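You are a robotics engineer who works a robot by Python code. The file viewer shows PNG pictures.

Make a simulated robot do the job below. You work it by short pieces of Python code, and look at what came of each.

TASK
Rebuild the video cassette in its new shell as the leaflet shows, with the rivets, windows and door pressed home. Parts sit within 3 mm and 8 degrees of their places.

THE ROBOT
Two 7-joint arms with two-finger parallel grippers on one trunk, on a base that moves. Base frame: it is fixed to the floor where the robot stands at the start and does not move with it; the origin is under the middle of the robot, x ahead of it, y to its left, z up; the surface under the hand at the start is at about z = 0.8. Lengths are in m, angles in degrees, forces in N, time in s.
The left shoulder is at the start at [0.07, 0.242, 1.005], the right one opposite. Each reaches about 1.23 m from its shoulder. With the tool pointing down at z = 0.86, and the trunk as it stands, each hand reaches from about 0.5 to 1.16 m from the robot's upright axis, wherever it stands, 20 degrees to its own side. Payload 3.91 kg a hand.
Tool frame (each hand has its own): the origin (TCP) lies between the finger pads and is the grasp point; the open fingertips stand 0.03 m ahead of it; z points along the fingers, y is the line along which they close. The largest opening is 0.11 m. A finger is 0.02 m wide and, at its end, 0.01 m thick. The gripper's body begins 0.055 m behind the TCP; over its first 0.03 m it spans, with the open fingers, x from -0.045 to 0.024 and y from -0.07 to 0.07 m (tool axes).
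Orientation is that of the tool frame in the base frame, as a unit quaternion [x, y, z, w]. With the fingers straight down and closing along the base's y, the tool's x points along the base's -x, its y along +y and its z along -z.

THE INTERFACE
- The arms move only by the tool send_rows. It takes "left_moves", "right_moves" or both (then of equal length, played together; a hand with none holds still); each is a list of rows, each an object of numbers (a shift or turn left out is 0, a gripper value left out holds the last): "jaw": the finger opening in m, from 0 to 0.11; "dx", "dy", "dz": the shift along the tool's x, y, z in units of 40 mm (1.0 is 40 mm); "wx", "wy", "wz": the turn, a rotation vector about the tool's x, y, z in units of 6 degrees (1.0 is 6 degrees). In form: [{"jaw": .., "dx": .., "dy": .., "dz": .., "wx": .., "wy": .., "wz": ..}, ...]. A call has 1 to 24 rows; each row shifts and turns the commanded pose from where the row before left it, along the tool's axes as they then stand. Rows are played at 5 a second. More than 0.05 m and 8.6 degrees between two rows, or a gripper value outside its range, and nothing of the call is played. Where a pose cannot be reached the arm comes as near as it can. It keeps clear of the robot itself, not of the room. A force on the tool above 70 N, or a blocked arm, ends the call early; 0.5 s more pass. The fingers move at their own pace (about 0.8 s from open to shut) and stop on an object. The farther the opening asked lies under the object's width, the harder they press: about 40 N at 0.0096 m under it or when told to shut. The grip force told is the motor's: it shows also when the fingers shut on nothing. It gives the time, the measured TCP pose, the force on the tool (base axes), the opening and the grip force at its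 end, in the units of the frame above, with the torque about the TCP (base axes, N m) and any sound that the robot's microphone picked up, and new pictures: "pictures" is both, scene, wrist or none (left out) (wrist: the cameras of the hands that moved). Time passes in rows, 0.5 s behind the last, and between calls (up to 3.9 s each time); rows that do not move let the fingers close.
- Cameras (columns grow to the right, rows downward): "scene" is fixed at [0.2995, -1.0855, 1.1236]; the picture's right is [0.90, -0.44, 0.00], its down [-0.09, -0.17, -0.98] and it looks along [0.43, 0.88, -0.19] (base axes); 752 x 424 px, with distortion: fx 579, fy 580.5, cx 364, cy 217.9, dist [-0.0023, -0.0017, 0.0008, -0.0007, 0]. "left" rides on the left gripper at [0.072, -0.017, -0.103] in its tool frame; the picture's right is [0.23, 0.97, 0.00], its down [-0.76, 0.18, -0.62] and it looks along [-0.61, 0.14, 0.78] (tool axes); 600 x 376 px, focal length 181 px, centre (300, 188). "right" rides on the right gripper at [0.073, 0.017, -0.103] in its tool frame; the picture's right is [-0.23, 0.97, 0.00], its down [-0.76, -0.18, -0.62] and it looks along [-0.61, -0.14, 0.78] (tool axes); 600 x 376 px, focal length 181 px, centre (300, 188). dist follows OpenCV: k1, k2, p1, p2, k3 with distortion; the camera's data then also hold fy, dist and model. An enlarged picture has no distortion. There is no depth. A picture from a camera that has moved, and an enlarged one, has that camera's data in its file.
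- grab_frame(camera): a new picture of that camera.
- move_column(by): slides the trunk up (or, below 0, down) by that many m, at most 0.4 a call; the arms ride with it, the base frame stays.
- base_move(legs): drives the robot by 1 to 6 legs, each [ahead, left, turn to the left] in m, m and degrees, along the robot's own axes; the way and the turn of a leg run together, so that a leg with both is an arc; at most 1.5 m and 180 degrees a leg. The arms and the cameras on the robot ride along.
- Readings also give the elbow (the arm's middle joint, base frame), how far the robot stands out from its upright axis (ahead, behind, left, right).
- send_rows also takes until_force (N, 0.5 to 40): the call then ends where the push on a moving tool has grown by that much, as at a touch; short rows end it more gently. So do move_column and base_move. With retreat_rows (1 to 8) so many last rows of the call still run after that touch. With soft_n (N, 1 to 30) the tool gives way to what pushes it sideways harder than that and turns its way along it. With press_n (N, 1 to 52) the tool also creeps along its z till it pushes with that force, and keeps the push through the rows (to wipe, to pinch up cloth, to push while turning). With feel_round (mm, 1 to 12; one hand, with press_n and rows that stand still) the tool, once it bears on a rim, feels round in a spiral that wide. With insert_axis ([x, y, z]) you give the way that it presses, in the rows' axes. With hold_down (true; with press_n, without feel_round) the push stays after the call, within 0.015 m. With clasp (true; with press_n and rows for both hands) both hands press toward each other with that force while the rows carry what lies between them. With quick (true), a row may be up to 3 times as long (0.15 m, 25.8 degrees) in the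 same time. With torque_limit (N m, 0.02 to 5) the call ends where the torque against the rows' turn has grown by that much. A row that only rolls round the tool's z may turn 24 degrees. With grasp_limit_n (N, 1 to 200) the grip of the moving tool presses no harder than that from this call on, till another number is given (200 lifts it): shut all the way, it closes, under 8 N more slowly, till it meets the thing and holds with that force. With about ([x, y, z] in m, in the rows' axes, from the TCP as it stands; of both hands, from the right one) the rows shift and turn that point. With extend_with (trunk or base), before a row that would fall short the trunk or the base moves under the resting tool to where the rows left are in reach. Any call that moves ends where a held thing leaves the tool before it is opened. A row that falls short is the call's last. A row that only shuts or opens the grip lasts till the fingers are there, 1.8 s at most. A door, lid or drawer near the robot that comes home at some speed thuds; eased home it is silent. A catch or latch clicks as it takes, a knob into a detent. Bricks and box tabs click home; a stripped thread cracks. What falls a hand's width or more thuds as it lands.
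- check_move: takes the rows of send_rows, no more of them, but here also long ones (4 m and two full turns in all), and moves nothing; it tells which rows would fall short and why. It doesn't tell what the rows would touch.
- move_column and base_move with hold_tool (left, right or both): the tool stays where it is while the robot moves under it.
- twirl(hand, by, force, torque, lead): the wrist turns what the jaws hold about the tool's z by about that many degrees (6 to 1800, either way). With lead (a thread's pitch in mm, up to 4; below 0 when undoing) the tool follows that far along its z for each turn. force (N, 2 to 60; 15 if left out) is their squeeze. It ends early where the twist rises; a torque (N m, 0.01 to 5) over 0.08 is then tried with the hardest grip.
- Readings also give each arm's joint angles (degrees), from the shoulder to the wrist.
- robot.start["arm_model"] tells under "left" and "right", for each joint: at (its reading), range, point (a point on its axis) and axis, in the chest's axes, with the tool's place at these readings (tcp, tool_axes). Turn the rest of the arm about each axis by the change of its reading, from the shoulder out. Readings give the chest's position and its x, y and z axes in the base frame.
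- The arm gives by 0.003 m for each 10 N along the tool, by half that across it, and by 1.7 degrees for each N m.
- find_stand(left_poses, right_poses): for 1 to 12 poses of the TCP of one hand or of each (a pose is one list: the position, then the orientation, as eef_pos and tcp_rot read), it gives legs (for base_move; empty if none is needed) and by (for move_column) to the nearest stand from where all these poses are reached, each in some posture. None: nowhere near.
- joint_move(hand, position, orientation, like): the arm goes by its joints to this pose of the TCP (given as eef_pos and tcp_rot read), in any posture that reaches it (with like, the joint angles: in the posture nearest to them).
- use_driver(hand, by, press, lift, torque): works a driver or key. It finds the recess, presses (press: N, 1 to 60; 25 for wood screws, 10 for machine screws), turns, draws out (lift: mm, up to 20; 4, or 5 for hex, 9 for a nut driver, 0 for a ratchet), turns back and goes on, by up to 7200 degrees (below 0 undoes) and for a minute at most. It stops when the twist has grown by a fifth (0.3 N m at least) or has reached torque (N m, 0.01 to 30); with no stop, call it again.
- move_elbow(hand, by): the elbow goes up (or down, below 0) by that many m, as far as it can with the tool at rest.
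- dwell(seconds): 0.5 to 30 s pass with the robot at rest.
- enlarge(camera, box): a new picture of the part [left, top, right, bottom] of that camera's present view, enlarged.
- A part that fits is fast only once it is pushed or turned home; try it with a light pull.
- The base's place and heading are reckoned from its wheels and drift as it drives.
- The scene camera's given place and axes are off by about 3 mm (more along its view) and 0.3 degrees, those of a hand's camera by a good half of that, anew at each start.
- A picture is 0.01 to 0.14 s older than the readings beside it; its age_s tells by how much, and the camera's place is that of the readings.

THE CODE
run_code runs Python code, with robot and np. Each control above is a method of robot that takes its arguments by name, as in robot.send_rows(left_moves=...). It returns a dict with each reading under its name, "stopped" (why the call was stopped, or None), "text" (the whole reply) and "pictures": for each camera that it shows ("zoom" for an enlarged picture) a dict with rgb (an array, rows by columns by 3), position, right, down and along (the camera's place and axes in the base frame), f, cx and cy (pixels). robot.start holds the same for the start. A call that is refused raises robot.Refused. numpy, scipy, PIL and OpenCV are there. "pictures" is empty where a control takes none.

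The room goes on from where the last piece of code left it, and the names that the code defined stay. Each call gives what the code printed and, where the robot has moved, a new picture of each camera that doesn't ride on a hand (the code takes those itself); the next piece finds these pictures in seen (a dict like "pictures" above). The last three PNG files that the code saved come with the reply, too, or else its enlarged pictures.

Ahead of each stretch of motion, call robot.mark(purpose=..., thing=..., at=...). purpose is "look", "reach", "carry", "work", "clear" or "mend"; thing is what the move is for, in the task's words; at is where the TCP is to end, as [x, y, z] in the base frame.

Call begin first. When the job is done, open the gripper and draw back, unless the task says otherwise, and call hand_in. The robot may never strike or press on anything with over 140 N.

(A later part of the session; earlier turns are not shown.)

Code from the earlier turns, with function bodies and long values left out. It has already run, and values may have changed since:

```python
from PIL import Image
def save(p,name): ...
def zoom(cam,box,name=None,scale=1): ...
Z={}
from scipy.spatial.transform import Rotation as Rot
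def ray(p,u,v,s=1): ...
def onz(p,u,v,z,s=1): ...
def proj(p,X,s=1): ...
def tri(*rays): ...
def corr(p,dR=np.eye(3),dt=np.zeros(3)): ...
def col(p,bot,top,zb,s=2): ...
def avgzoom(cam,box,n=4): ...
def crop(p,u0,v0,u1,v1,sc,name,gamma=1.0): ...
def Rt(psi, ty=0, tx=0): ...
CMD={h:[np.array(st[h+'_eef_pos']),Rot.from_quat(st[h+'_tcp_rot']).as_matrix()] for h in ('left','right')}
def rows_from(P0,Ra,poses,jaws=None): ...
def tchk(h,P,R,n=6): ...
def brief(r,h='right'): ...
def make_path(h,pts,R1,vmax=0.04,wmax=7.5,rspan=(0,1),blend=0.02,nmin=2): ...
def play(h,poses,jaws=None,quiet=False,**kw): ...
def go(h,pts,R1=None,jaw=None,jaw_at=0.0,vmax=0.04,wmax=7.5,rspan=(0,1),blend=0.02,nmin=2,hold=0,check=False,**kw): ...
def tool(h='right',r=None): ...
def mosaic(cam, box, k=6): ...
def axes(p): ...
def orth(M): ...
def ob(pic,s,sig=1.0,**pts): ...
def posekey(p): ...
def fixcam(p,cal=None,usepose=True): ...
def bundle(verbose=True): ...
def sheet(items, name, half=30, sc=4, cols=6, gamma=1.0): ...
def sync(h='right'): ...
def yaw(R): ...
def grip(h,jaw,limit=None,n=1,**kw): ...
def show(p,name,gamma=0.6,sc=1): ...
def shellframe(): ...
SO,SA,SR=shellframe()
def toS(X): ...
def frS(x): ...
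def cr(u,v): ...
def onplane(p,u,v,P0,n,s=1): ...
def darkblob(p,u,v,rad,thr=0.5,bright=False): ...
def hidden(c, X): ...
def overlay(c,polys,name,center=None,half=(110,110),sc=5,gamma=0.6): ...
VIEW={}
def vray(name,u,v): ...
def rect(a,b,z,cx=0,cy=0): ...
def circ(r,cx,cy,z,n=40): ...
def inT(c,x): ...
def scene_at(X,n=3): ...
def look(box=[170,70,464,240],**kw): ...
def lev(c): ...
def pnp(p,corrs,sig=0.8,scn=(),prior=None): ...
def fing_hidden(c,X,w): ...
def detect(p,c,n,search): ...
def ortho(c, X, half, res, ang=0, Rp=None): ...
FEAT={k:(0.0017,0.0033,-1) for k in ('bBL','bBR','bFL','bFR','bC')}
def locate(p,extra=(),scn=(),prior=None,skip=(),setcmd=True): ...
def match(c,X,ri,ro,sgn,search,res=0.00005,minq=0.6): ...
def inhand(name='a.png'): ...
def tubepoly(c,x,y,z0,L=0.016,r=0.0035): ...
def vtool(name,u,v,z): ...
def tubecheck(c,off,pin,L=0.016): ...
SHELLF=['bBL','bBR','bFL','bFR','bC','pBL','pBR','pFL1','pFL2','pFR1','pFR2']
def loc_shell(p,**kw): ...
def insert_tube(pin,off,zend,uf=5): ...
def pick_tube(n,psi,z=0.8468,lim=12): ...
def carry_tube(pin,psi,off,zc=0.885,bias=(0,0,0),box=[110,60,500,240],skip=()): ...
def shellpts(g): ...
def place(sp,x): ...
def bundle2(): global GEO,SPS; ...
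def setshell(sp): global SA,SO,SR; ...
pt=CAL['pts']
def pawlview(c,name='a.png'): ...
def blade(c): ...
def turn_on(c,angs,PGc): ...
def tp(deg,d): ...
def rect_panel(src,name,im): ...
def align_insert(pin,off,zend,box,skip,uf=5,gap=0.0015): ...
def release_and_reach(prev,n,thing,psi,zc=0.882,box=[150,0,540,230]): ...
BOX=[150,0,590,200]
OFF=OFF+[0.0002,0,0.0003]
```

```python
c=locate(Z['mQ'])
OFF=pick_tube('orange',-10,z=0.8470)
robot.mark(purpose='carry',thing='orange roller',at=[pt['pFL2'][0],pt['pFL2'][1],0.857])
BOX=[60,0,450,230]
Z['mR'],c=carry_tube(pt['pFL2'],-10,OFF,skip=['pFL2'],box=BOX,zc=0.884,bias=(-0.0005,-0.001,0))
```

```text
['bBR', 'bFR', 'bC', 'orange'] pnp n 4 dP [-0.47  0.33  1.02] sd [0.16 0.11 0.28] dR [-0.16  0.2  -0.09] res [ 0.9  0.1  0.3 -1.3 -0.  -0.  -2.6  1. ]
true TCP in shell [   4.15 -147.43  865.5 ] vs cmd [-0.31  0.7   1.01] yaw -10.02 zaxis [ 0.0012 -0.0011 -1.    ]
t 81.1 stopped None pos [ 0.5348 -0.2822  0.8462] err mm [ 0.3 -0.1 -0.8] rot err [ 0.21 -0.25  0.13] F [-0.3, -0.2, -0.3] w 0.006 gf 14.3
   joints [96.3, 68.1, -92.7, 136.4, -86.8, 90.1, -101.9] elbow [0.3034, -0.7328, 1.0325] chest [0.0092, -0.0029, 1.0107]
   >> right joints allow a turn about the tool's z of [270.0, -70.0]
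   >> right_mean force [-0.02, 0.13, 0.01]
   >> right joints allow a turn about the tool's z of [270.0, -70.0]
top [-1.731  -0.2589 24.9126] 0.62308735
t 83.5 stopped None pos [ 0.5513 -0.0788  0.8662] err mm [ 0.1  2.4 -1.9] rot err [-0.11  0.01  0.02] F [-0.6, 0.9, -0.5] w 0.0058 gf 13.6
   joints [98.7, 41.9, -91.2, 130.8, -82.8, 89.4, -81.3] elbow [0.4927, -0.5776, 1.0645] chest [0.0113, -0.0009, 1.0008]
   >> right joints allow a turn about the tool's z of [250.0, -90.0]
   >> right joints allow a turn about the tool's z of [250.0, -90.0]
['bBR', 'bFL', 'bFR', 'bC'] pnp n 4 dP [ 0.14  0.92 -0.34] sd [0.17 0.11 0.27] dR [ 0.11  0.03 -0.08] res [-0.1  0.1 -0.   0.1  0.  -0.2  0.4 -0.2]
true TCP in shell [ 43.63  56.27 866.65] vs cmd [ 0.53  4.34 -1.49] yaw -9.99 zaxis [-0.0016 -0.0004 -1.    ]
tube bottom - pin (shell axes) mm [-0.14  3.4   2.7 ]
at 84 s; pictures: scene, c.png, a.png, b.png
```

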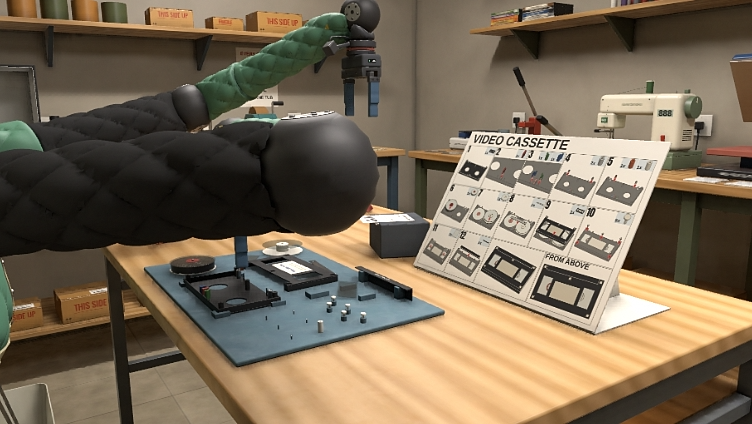

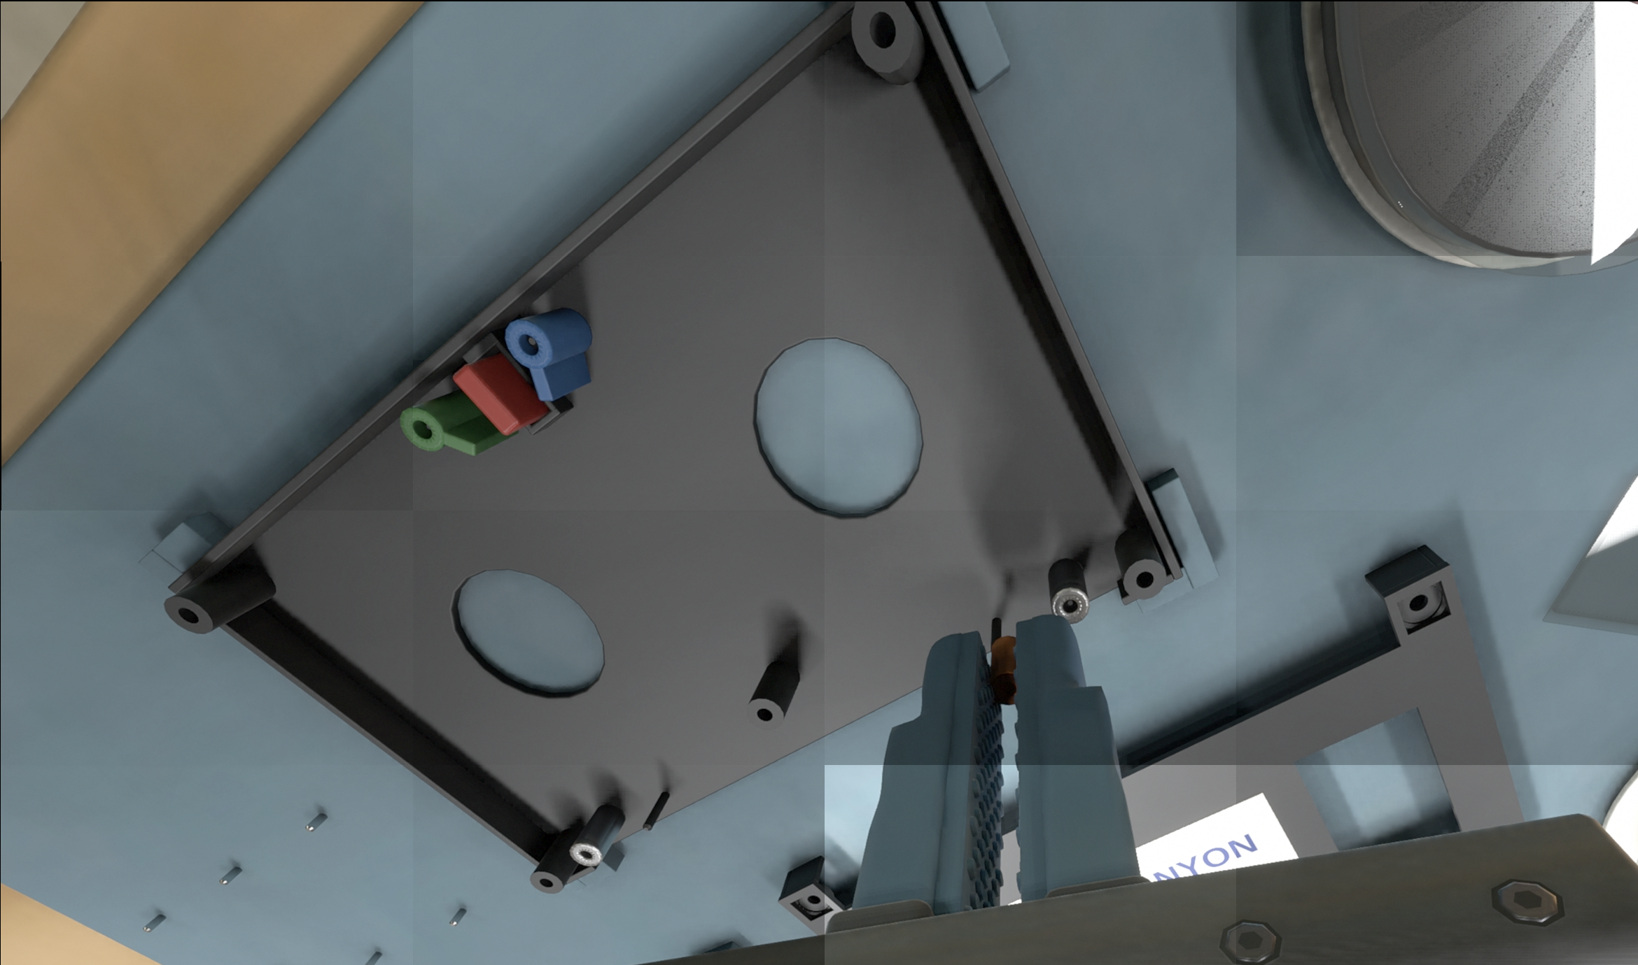

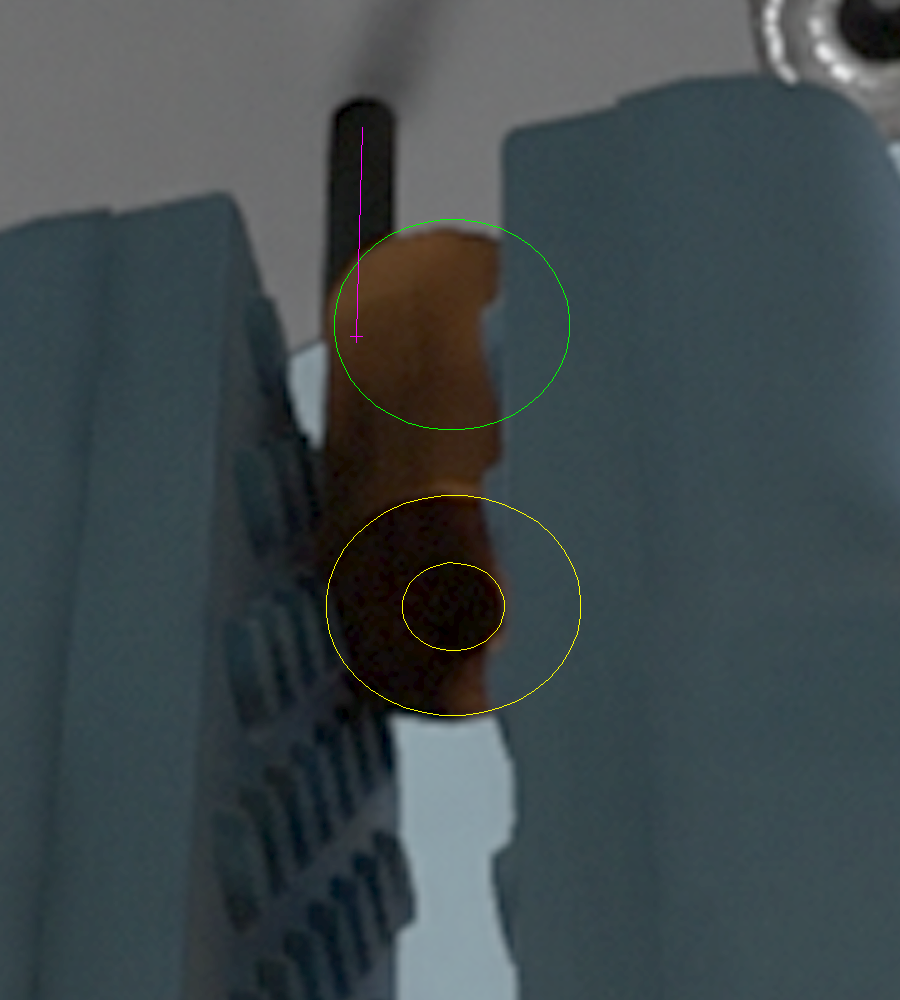

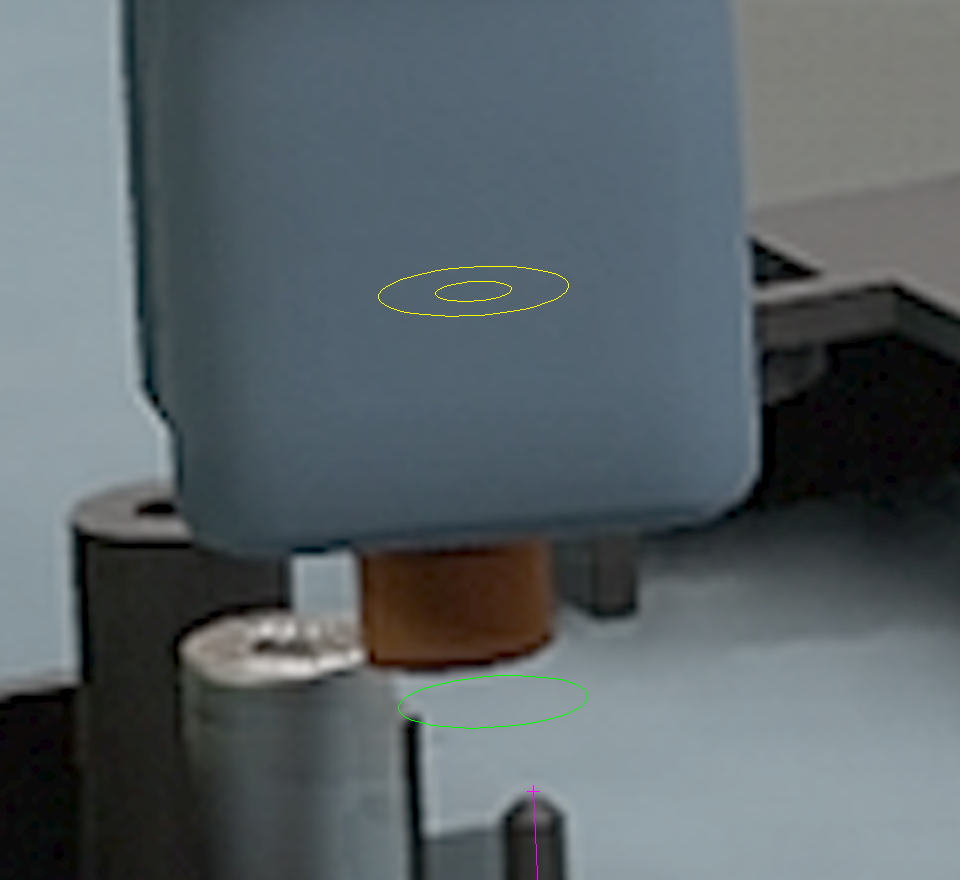

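```python
def off2(hand_uv,scene_uv,shift=(0,0)):
    X,e=tri(vray('a.png',*hand_uv),vray('b.png',scene_uv[0]-shift[0],scene_uv[1]-shift[1]));c_=VIEW['a.png'][0]
    o=c_['R'].T@(X-c_['P']);print('off',o*1000,e);return o
OFF=off2((447,334),(460,642),(1,3))
r,c=align_insert(pt['pFL2'],OFF,0.8570,BOX,['pFL2'])
```

```text
off [-0.5971 -0.1598 38.3734] [0.02, 0.02]
['bBR', 'bFL', 'bFR', 'bC'] pnp n 4 dP [1.21 1.05 1.31] sd [0.16 0.1  0.25] dR [-0.02  0.03 -0.1 ] res [-0.2  0.  -0.   0.2  0.1 -0.1  0.3 -0. ]
true TCP in shell [ 44.52  51.34 862.06] vs cmd [-0.32 -1.12 -0.85] yaw -10.03 zaxis [-0.003 -0.001 -1.   ]
  off pin [-0.37 -1.14  0.65]
['bBR', 'bFL', 'bFR', 'bC'] pnp n 4 dP [0.59 0.44 0.01] sd [0.15 0.1  0.24] dR [ 0.03 -0.03 -0.08] res [ 0.  -0.1 -0.   0.1 -0.1  0.   0.2 -0. ]
true TCP in shell [ 44.31  52.43 862.42] vs cmd [-0.58 -0.04 -0.14] yaw -10.02 zaxis [-0.0029 -0.0011 -1.    ]
  off pin [-0.58 -0.05  1.01]
t 86.7 stopped None pos [ 0.553  -0.0831  0.8583] err mm [ 0.1 -2.6  1.3] rot err [-0.05 -0.16  0.04] F [-0.6, 0.9, -0.1] w 0.0058 gf 13.3
   joints [97.9, 42.4, -91.6, 130.9, -83.8, 89.2, -81.7] elbow [0.4913, -0.5789, 1.0593] chest [0.0113, -0.0009, 1.0008]
   >> right joints allow a turn about the tool's z of [250.0, -90.0]
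   >> right_mean force [0.06, 0.18, -0.35]
   >> right joints allow a turn about the tool's z of [250.0, -90.0]
['bBR', 'bFL', 'bFR', 'bC'] pnp n 4 dP [ 0.23  1.34 -0.03] sd [0.16 0.1  0.26] dR [ 0.08  0.08 -0.08] res [-0.2  0.   0.1  0.1  0.2 -0.2  0.1 -0. ]
true TCP in shell [ 44.82  52.1  857.84] vs cmd [-0.06 -0.39  0.84] yaw -10.01 zaxis [-0.002  -0.0021 -1.    ]
tube bottom - pin (shell axes) mm [-0.03 -0.43 -3.57]
at 87 s; pictures: scene, a.png, b.png
```

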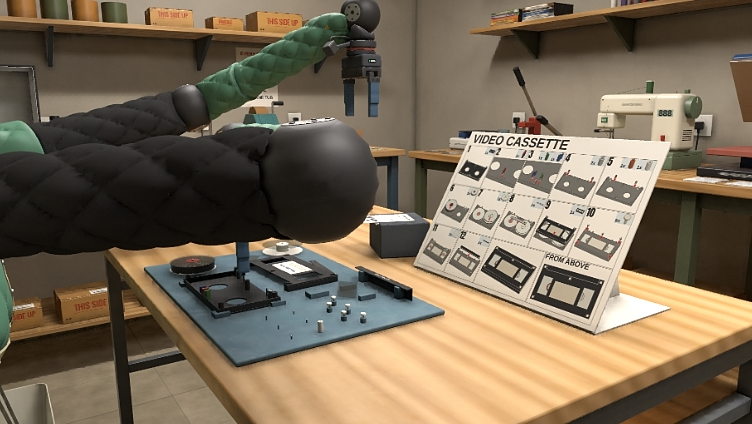

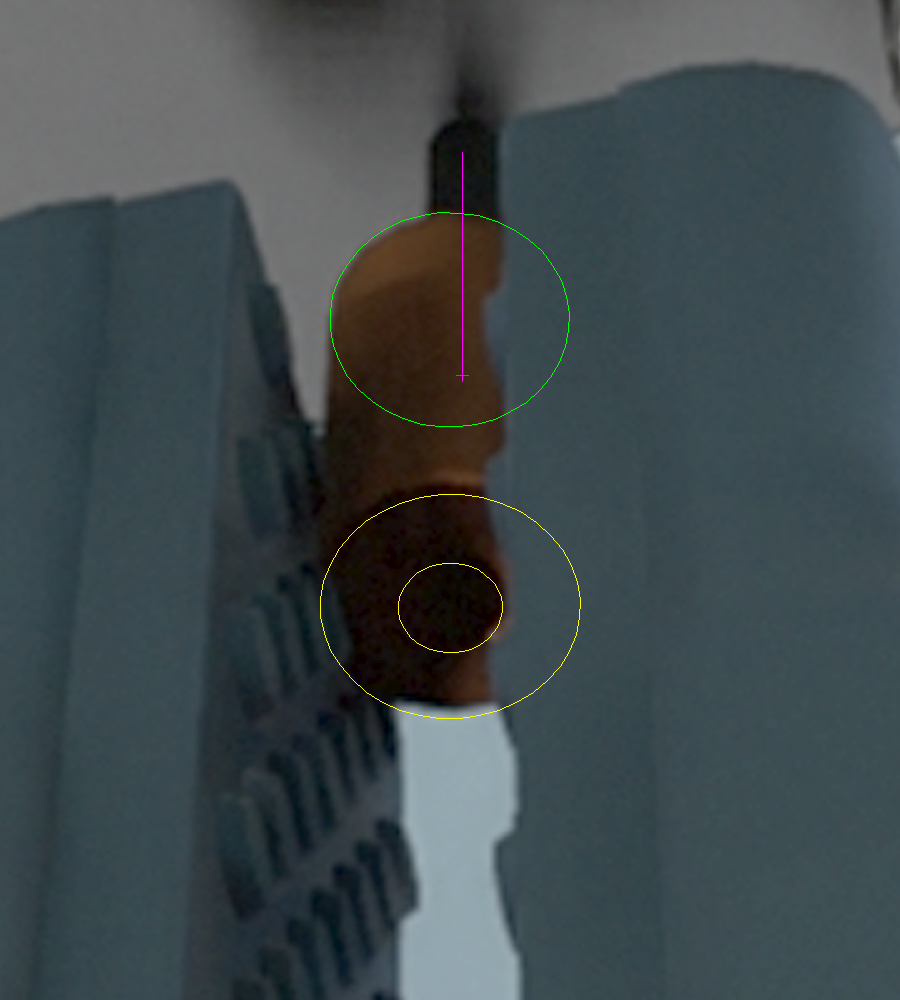

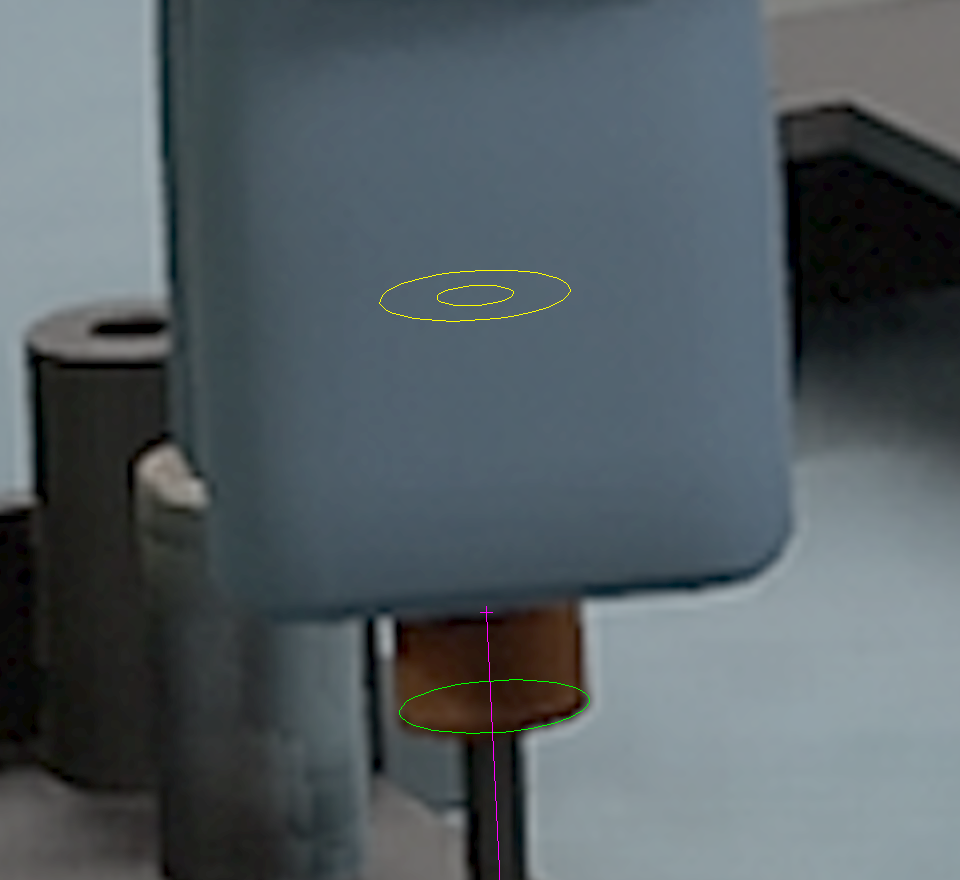

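```python
FEAT.pop('pFL2')
play('right',[(CMD['right'][0]+[0,0,-0.001],CMD['right'][1])]*2,quiet=True)
Z['mS'],c=release_and_reach('orange roller','white','white roller',-10,zc=0.882)
```

```text
t 90.8 stopped None pos [ 0.5911 -0.3671  0.8644] err mm [ 2.4 -4.3  0.4] rot err [ 0.21 -0.25  0.13] F [-0.2, -0.3, -1.4] w 0.0182 gf 0.0
   joints [98.5, 73.1, -91.8, 127.5, -84.8, 93.1, -115.6] elbow [0.2634, -0.7495, 1.0261] chest [0.0102, -0.0021, 0.9983]
   >> right joints allow a turn about the tool's z of [280.0, -50.0]
   >> right joints allow a turn about the tool's z of [280.0, -50.0]
['white', 'rivA', 'rivB', 'rivC', 'rivD'] pnp n 5 dP [-0.22 -0.43 -0.36] sd [0.21 0.16 0.32] dR [-0.08  0.08  0.04] res [-0.9  0.6  0.  -0.  -0.6  0.7  0.7 -0.9  0.7 -0.6]
true TCP in shell [  50.51 -235.88  863.21] vs cmd [ 1.03 -3.82 -0.79] yaw -9.82 zaxis [-0.0014 -0.0002 -1.    ]
at 91 s; pictures: scene, c.png
```

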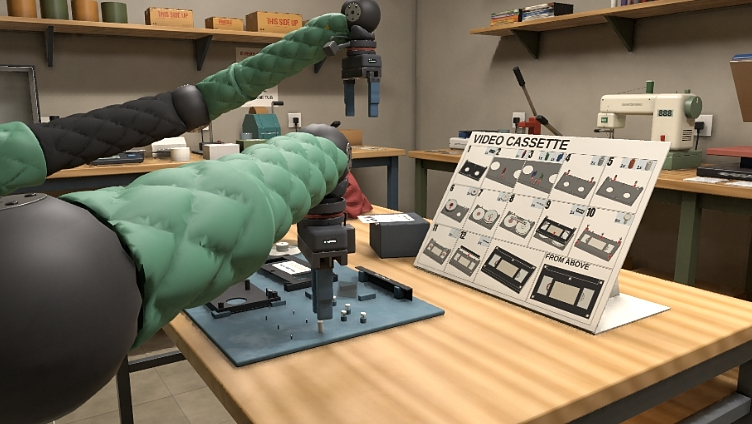

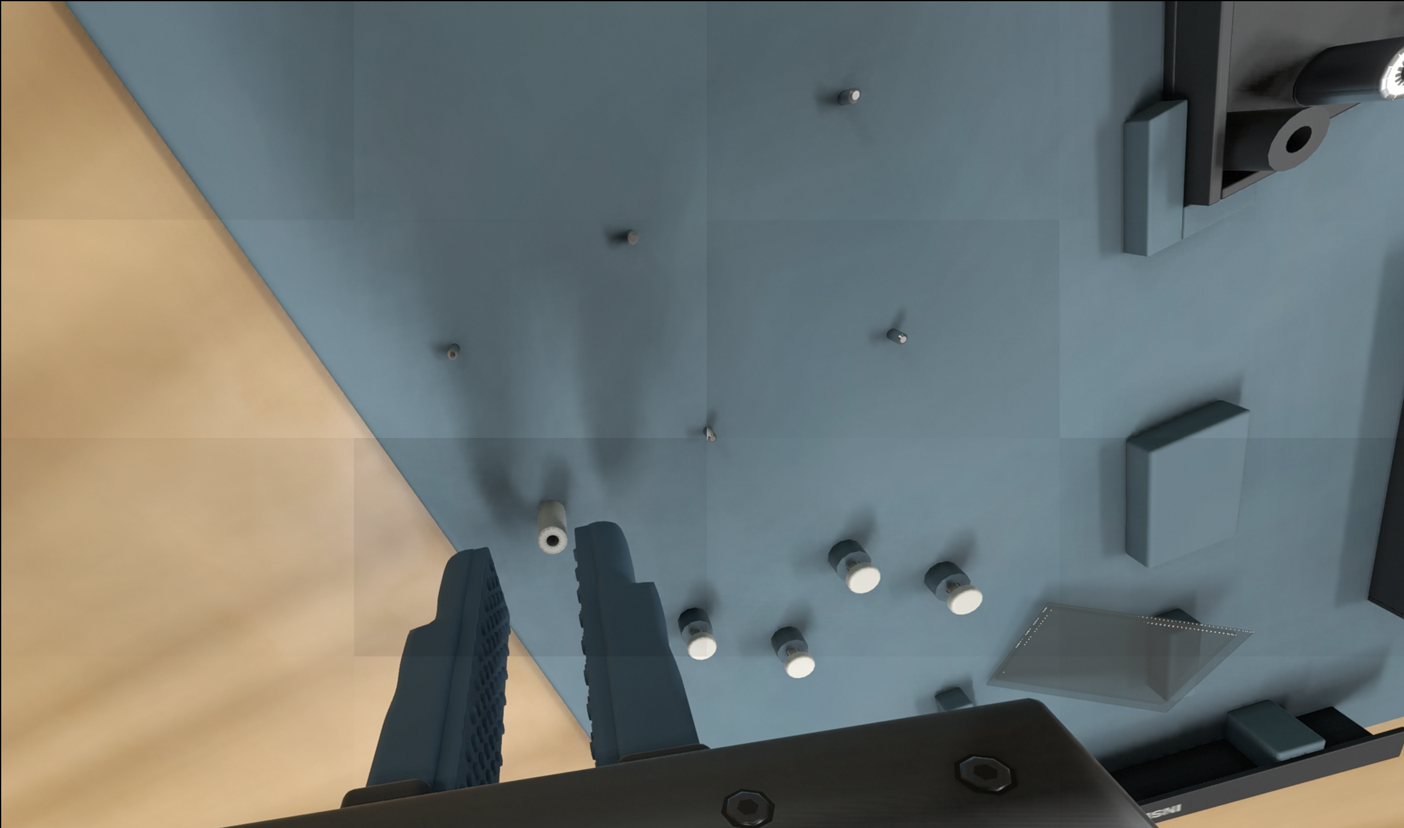

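```python
import inspect
def make_path(h,pts,R1,vmax=0.04,wmax=7.5,rspan=(0,1),blend=0.02,nmin=2):
    P0,Ra=CMD[h]
    W=[P0]+[np.array(p,float) for p in pts]
    dense=[W[0]]
    for i in range(1,len(W)-1):
        a,b,c=W[i-1],W[i],W[i+1]
        la,lc=np.linalg.norm(b-a),np.linalg.norm(c-b)
        ra,rc=min(blend,la*(0.7 if i==1 else 0.5)),min(blend,lc*(0.7 if i==len(W)-2 else 0.5))
        s=b+(a-b)/max(la,1e-9)*ra;e=b+(c-b)/max(lc,1e-9)*rc
        for t in np.linspace(0,1,20): dense.append((1-t)**2*s+2*t*(1-t)*b+t*t*e)
    dense.append(W[-1]);dense=np.array(dense)
    L=np.r_[0,np.cumsum(np.linalg.norm(np.diff(dense,axis=0),axis=1))]
    if R1 is None: R1=Ra
    rv=Rot.from_matrix(Ra.T@R1).as_rotvec()
    for n in range(nmin,120):
        t=np.arange(1,n+1)/n
        if len(W)>2 and n<=18:
            tt=0.06+0.88*np.r_[0,t];s=10*tt**3-15*tt**4+6*tt**5;s=((s-s[0])/(s[-1]-s[0]))[1:]
        else:
            a=min(0.5,max(0.25 if len(W)==2 else 0.33,2.0/n))
            s=np.where(t<a,t*t/(2*a),np.where(t>1-a,1-a-(1-t)**2/(2*a),t-a/2))/(1-a)
        Ps=np.stack([np.interp(s*L[-1],L,dense[:,k]) for k in range(3)],1)
        u=np.clip((s-rspan[0])/(rspan[1]-rspan[0]),0,1)
        if np.max(np.diff(np.r_[0,s]))*L[-1]<=vmax and np.max(np.diff(np.r_[0,u]))*np.degrees(np.linalg.norm(rv))<=wmax: break
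    return [(Ps[i],Ra@Rot.from_rotvec(rv*u[i]).as_matrix()) for i in range(n)],s
OFF=pick_tube('white',-10,z=0.8472)
robot.mark(purpose='carry',thing='white roller',at=[pt['pFR2'][0],pt['pFR2'][1],0.857])
BOX=[130,0,570,200]
Z['mT'],c=carry_tube(pt['pFR2'],-10,OFF,skip=['pFR2'],box=BOX,zc=0.884,bias=(0,-0.001,0))
```

```text
t 93.3 stopped None pos [ 0.5878 -0.3621  0.8499] err mm [-0.9  0.7  2.7] rot err [ 0.11 -0.01 -0.44] F [-2.5, -2.2, 1.0] w 0.0064 gf 20.6
   joints [97.2, 72.9, -92.2, 128.0, -85.9, 92.1, -114.4] elbow [0.2644, -0.7457, 1.0216] chest [0.0099, -0.0024, 0.9983]
   >> right joints allow a turn about the tool's z of [280.0, -50.0]
   >> right_mean force [-0.37, -1.11, 0.5]
   >> right joints allow a turn about the tool's z of [280.0, -50.0]
top [-1.3717 -0.039  25.0713] 0.70986205
t 95.6 stopped None pos [ 0.5628 -0.185   0.8695] err mm [-0.6  0.1  1.2] rot err [ 0.34 -0.03 -0.33] F [-0.5, 1.2, 0.0] w 0.0064 gf 20.4
   joints [98.7, 54.8, -91.1, 132.4, -82.9, 90.7, -92.1] elbow [0.4068, -0.663, 1.0527] chest [0.0095, -0.0013, 1.0017]
   >> right joints allow a turn about the tool's z of [260.0, -80.0]
   >> right joints allow a turn about the tool's z of [260.0, -80.0]
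['bBR', 'bFL', 'bFR', 'bC'] pnp n 4 dP [ 0.04 -0.36 -0.36] sd [0.11 0.12 0.14] dR [-0.02 -0.01 -0.16] res [-0.1 -0.1  0.   0.2  0.  -0.2 -0.   0. ]
true TCP in shell [ 42.66 -50.31 869.05] vs cmd [-1.23  2.39  0.74] yaw -10.38 zaxis [-0.0019  0.005  -1.    ]
tube bottom - pin (shell axes) mm [-1.39  1.6   4.94]
at 96 s; pictures: scene, c.png, a.png, b.png
```

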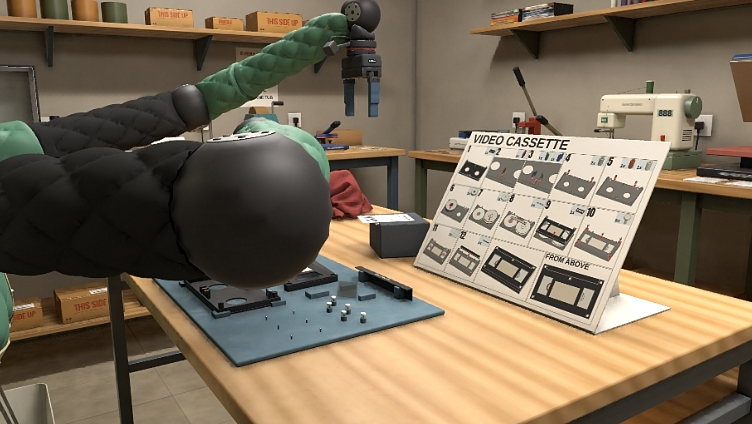

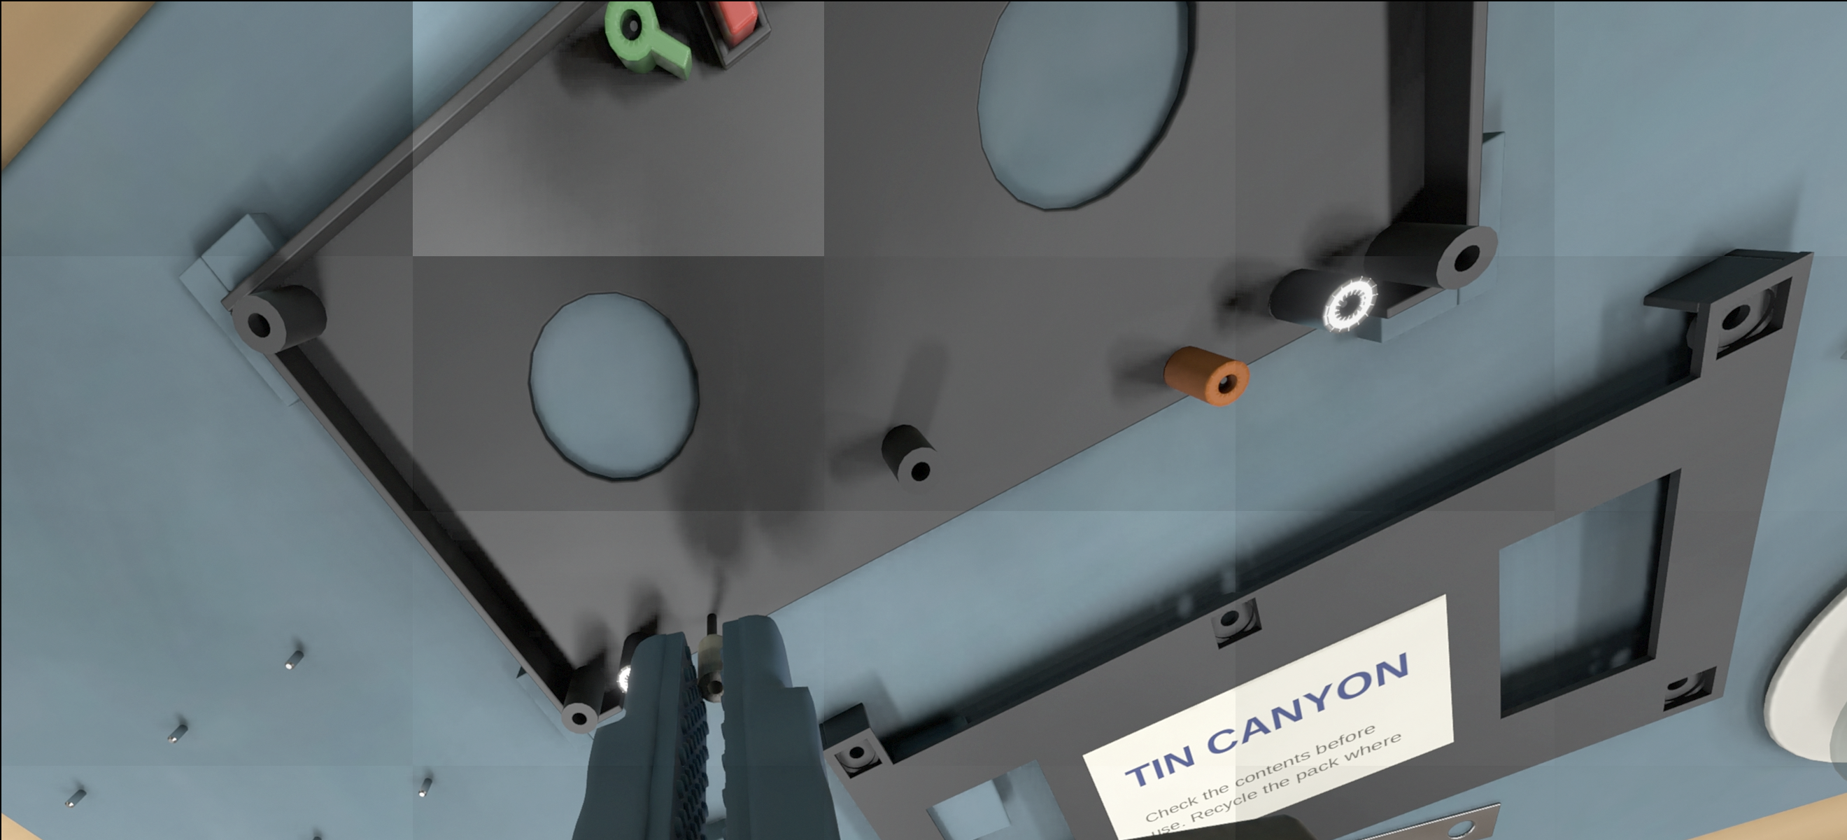

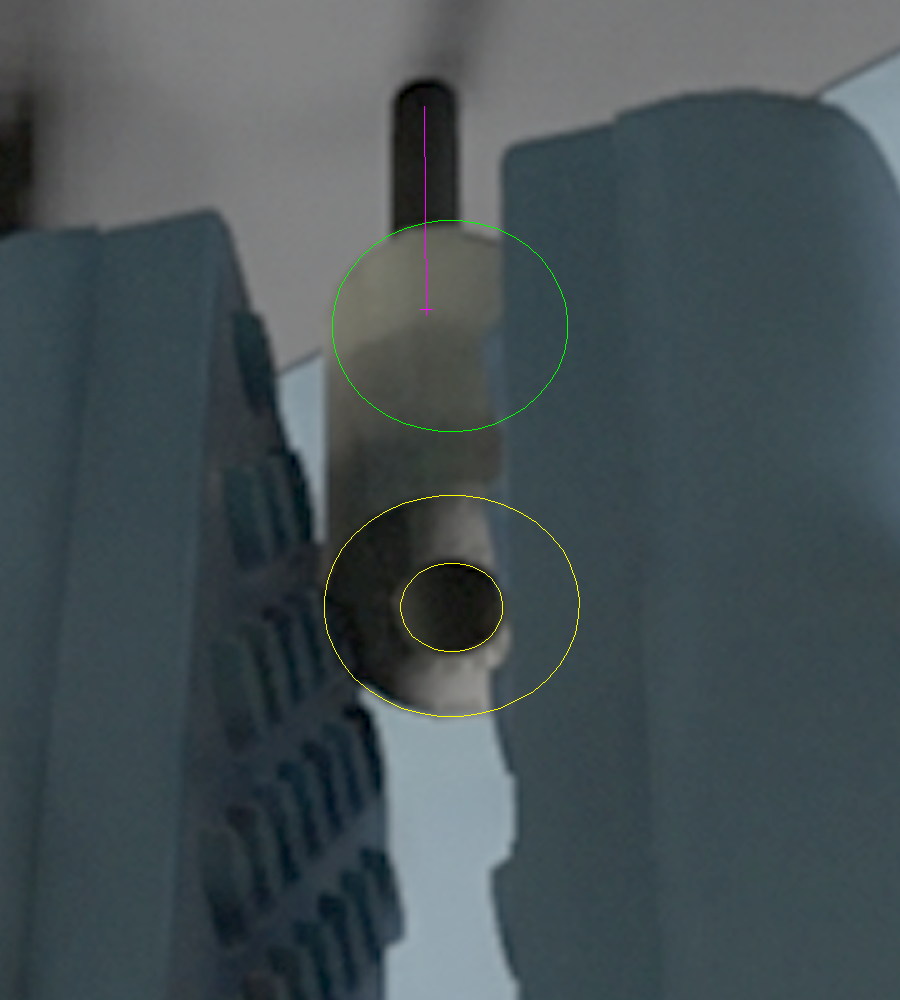

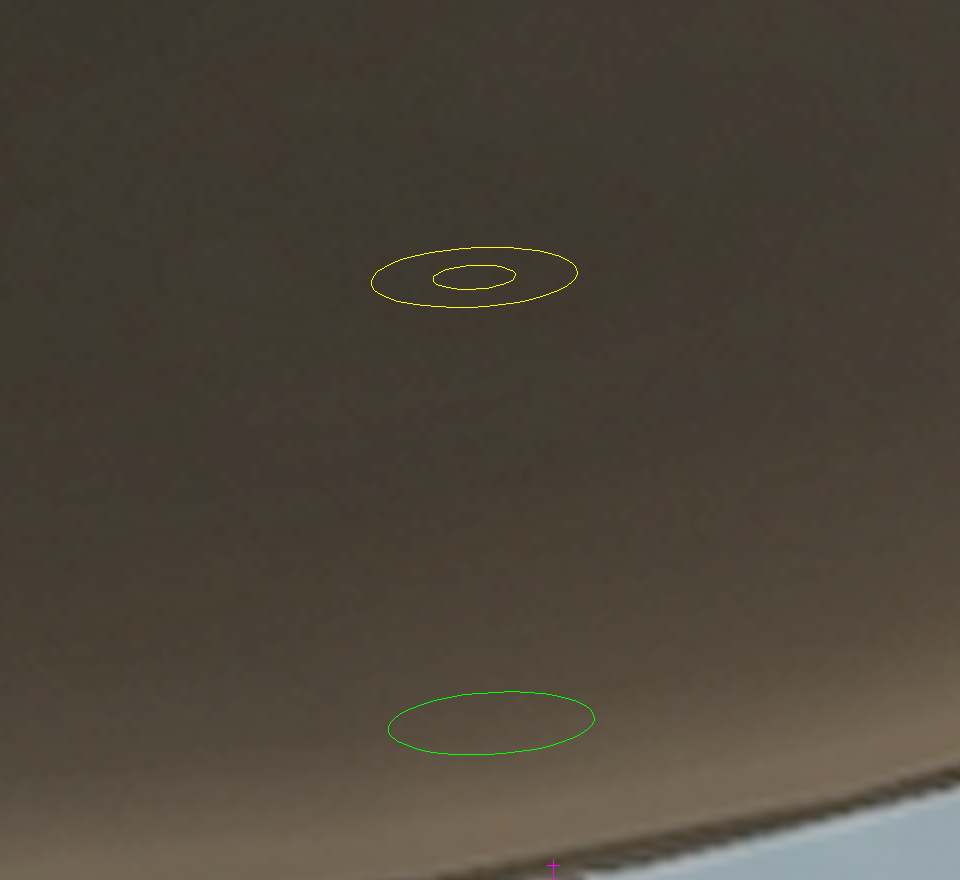

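```python
OFF=vtool('a.png',446,332,0.0417);print(OFF*1000)
r,c=align_insert(pt['pFR2'],OFF,0.8572,BOX,['pFR2'],gap=0.002)
```

```text
[-1.8141 -0.265  41.7   ]
['bBR', 'bFL', 'bFR', 'bC'] pnp n 4 dP [-0.19  0.45 -0.46] sd [0.11 0.11 0.13] dR [ 0.   -0.   -0.07] res [ 0.   0.  -0.   0.   0.  -0.2  0.  -0. ]
true TCP in shell [ 43.56 -51.81 866.31] vs cmd [-0.13 -0.24 -0.43] yaw -10.39 zaxis [-0.0025  0.0058 -1.    ]
  off pin [-0.15 -0.2   1.57]
t 98.3 stopped None pos [ 0.5643 -0.1845  0.8583] err mm [ 1.1 -0.4  1.1] rot err [ 0.02 -0.06  0.07] F [-0.6, 0.0, 0.3] w 0.0064 gf 20.8
   joints [97.7, 54.9, -91.5, 132.3, -84.0, 90.3, -92.3] elbow [0.4093, -0.6651, 1.0454] chest [0.0093, -0.0011, 1.0016]
   >> right joints allow a turn about the tool's z of [260.0, -80.0]
   >> right_mean force [-1.69, -0.31, 0.6]
   >> right joints allow a turn about the tool's z of [260.0, -80.0]
['bBR', 'bFL', 'bFR', 'bC'] pnp n 4 dP [-0.52  0.96 -0.6 ] sd [0.1  0.1  0.13] dR [-0.02  0.02  0.02] res [-0.  -0.  -0.1 -0.1  0.1 -0.1  0.1  0. ]
true TCP in shell [ 44.17 -51.65 858.31] vs cmd [ 0.45 -0.05  1.11] yaw -10.29 zaxis [-0.0037  0.0054 -1.    ]
tube bottom - pin (shell axes) mm [ 0.4  -0.05 -6.44]
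at 98 s; pictures: scene, a.png, b.png
```

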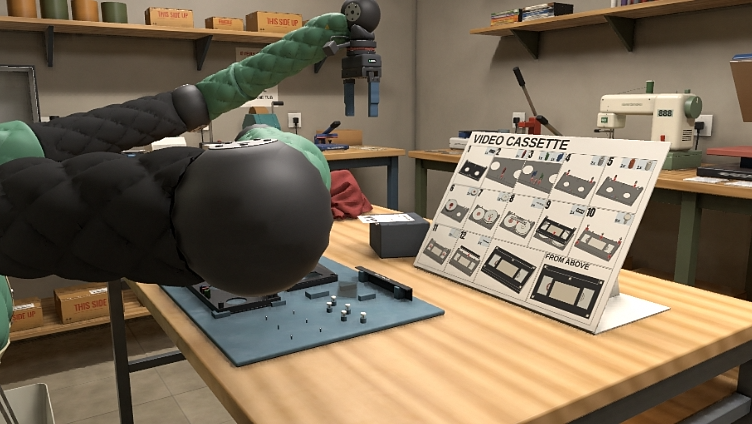

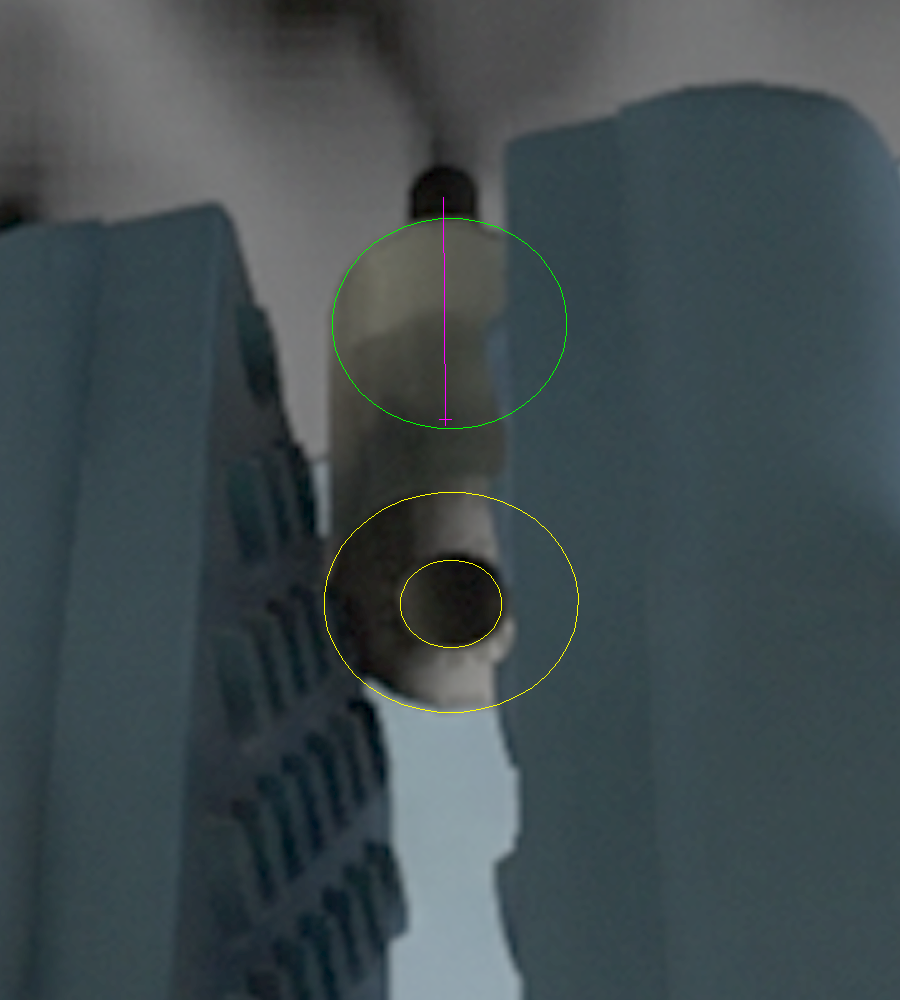

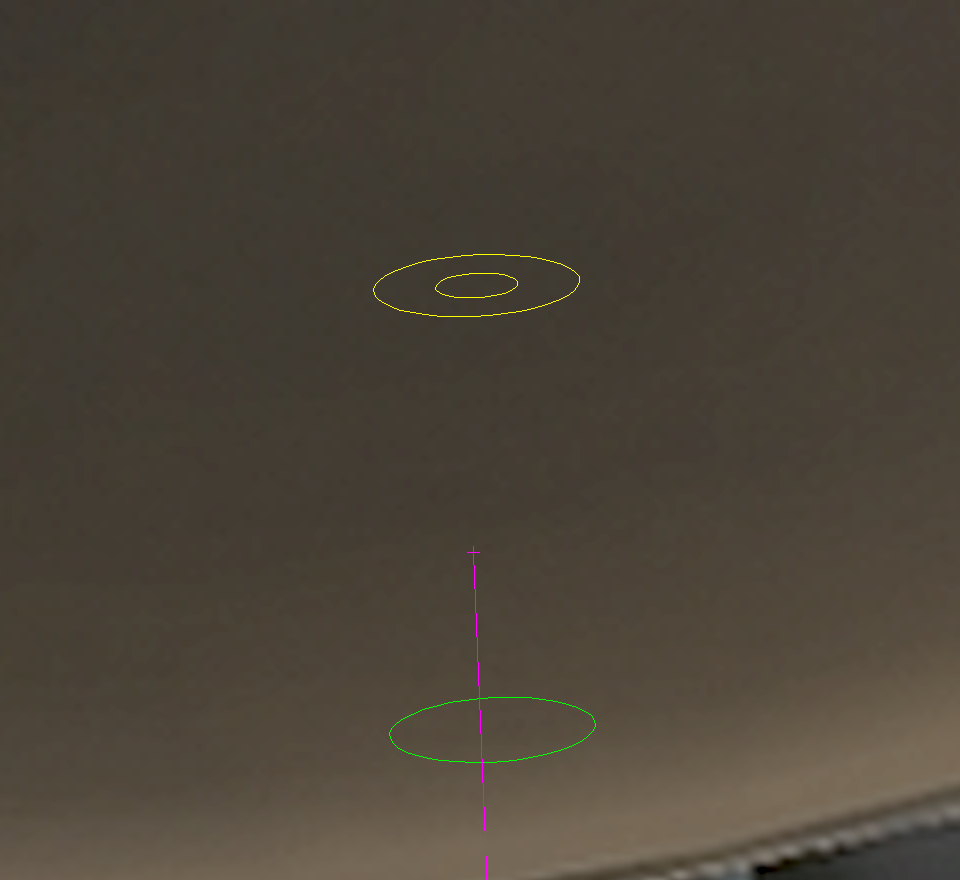

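```python
FEAT.pop('pFR2')
cF=fixcam(Z['mF']);cM=fixcam(Z['mM']);cR=fixcam(Z['mR']);cT=fixcam(Z['mT']);cD=fixcam(Z['sD']);c5=fixcam(Z['s5']);c1=fixcam(Z['s1']);c3=fixcam(Z['s3'])
# floor holes from the top views
def holefit(c,f,l,z=0.809):
    im,back=ortho(c,frS([f,l,z]),0.021,0.0001,ang=SA);return im
Image.fromarray(np.hstack([holefit(cR,-0.005,0.045),holefit(cT,-0.005,-0.045)])).resize((1684,842),Image.BICUBIC).save('a.png')
def circfit(P):
    P=np.array(P)[:,:2];A=np.c_[2*P,np.ones(len(P))];s=np.linalg.lstsq(A,(P**2).sum(1),rcond=None)[0];r=np.sqrt(s[2]+s[0]**2+s[1]**2)
    return s[:2],r,np.std(np.linalg.norm(P-s[:2],axis=1))
# full reel: upper flange outline and red disc, scene + hand views
up_s=[(231,218),(790,172),(480,125),(300,162),(700,135),(500,266)]
up_h=[(1411/0.7,420/0.7),(1440/0.7,474/0.7),(1520/0.7,499/0.7),(1600/0.7,490/0.7)]
for z in (0.822,0.824,0.826):
    a=[onz(cD,*uv,z,2) for uv in up_s];b=[onz(cF,*uv,z) for uv in up_h]
    print(z,circfit(a),circfit(a+b))
show(Z['sD'],'b.png',0.8,2)
crop(Z['mF'],1900,80,2340,760,1.6,'c.png',0.7)
```

```text
0.822 (array([0.4858, 0.0507]), np.float64(0.044259976862195786), np.float64(0.0015288296836084413)) (array([0.4862, 0.0495]), np.float64(0.04500526016547196), np.float64(0.0015877679701639033))
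0.824 (array([0.4846, 0.0432]), np.float64(0.04396449192380518), np.float64(0.001518623032432886)) (array([0.4848, 0.0436]), np.float64(0.043905448659123186), np.float64(0.0012771668714169602))
0.826 (array([0.4834, 0.0356]), np.float64(0.04366900698541371), np.float64(0.001508416381257233)) (array([0.4835, 0.0374]), np.float64(0.042919551279077345), np.float64(0.0021556027898765643))
at 98 s; pictures: a.png, b.png, c.png
```

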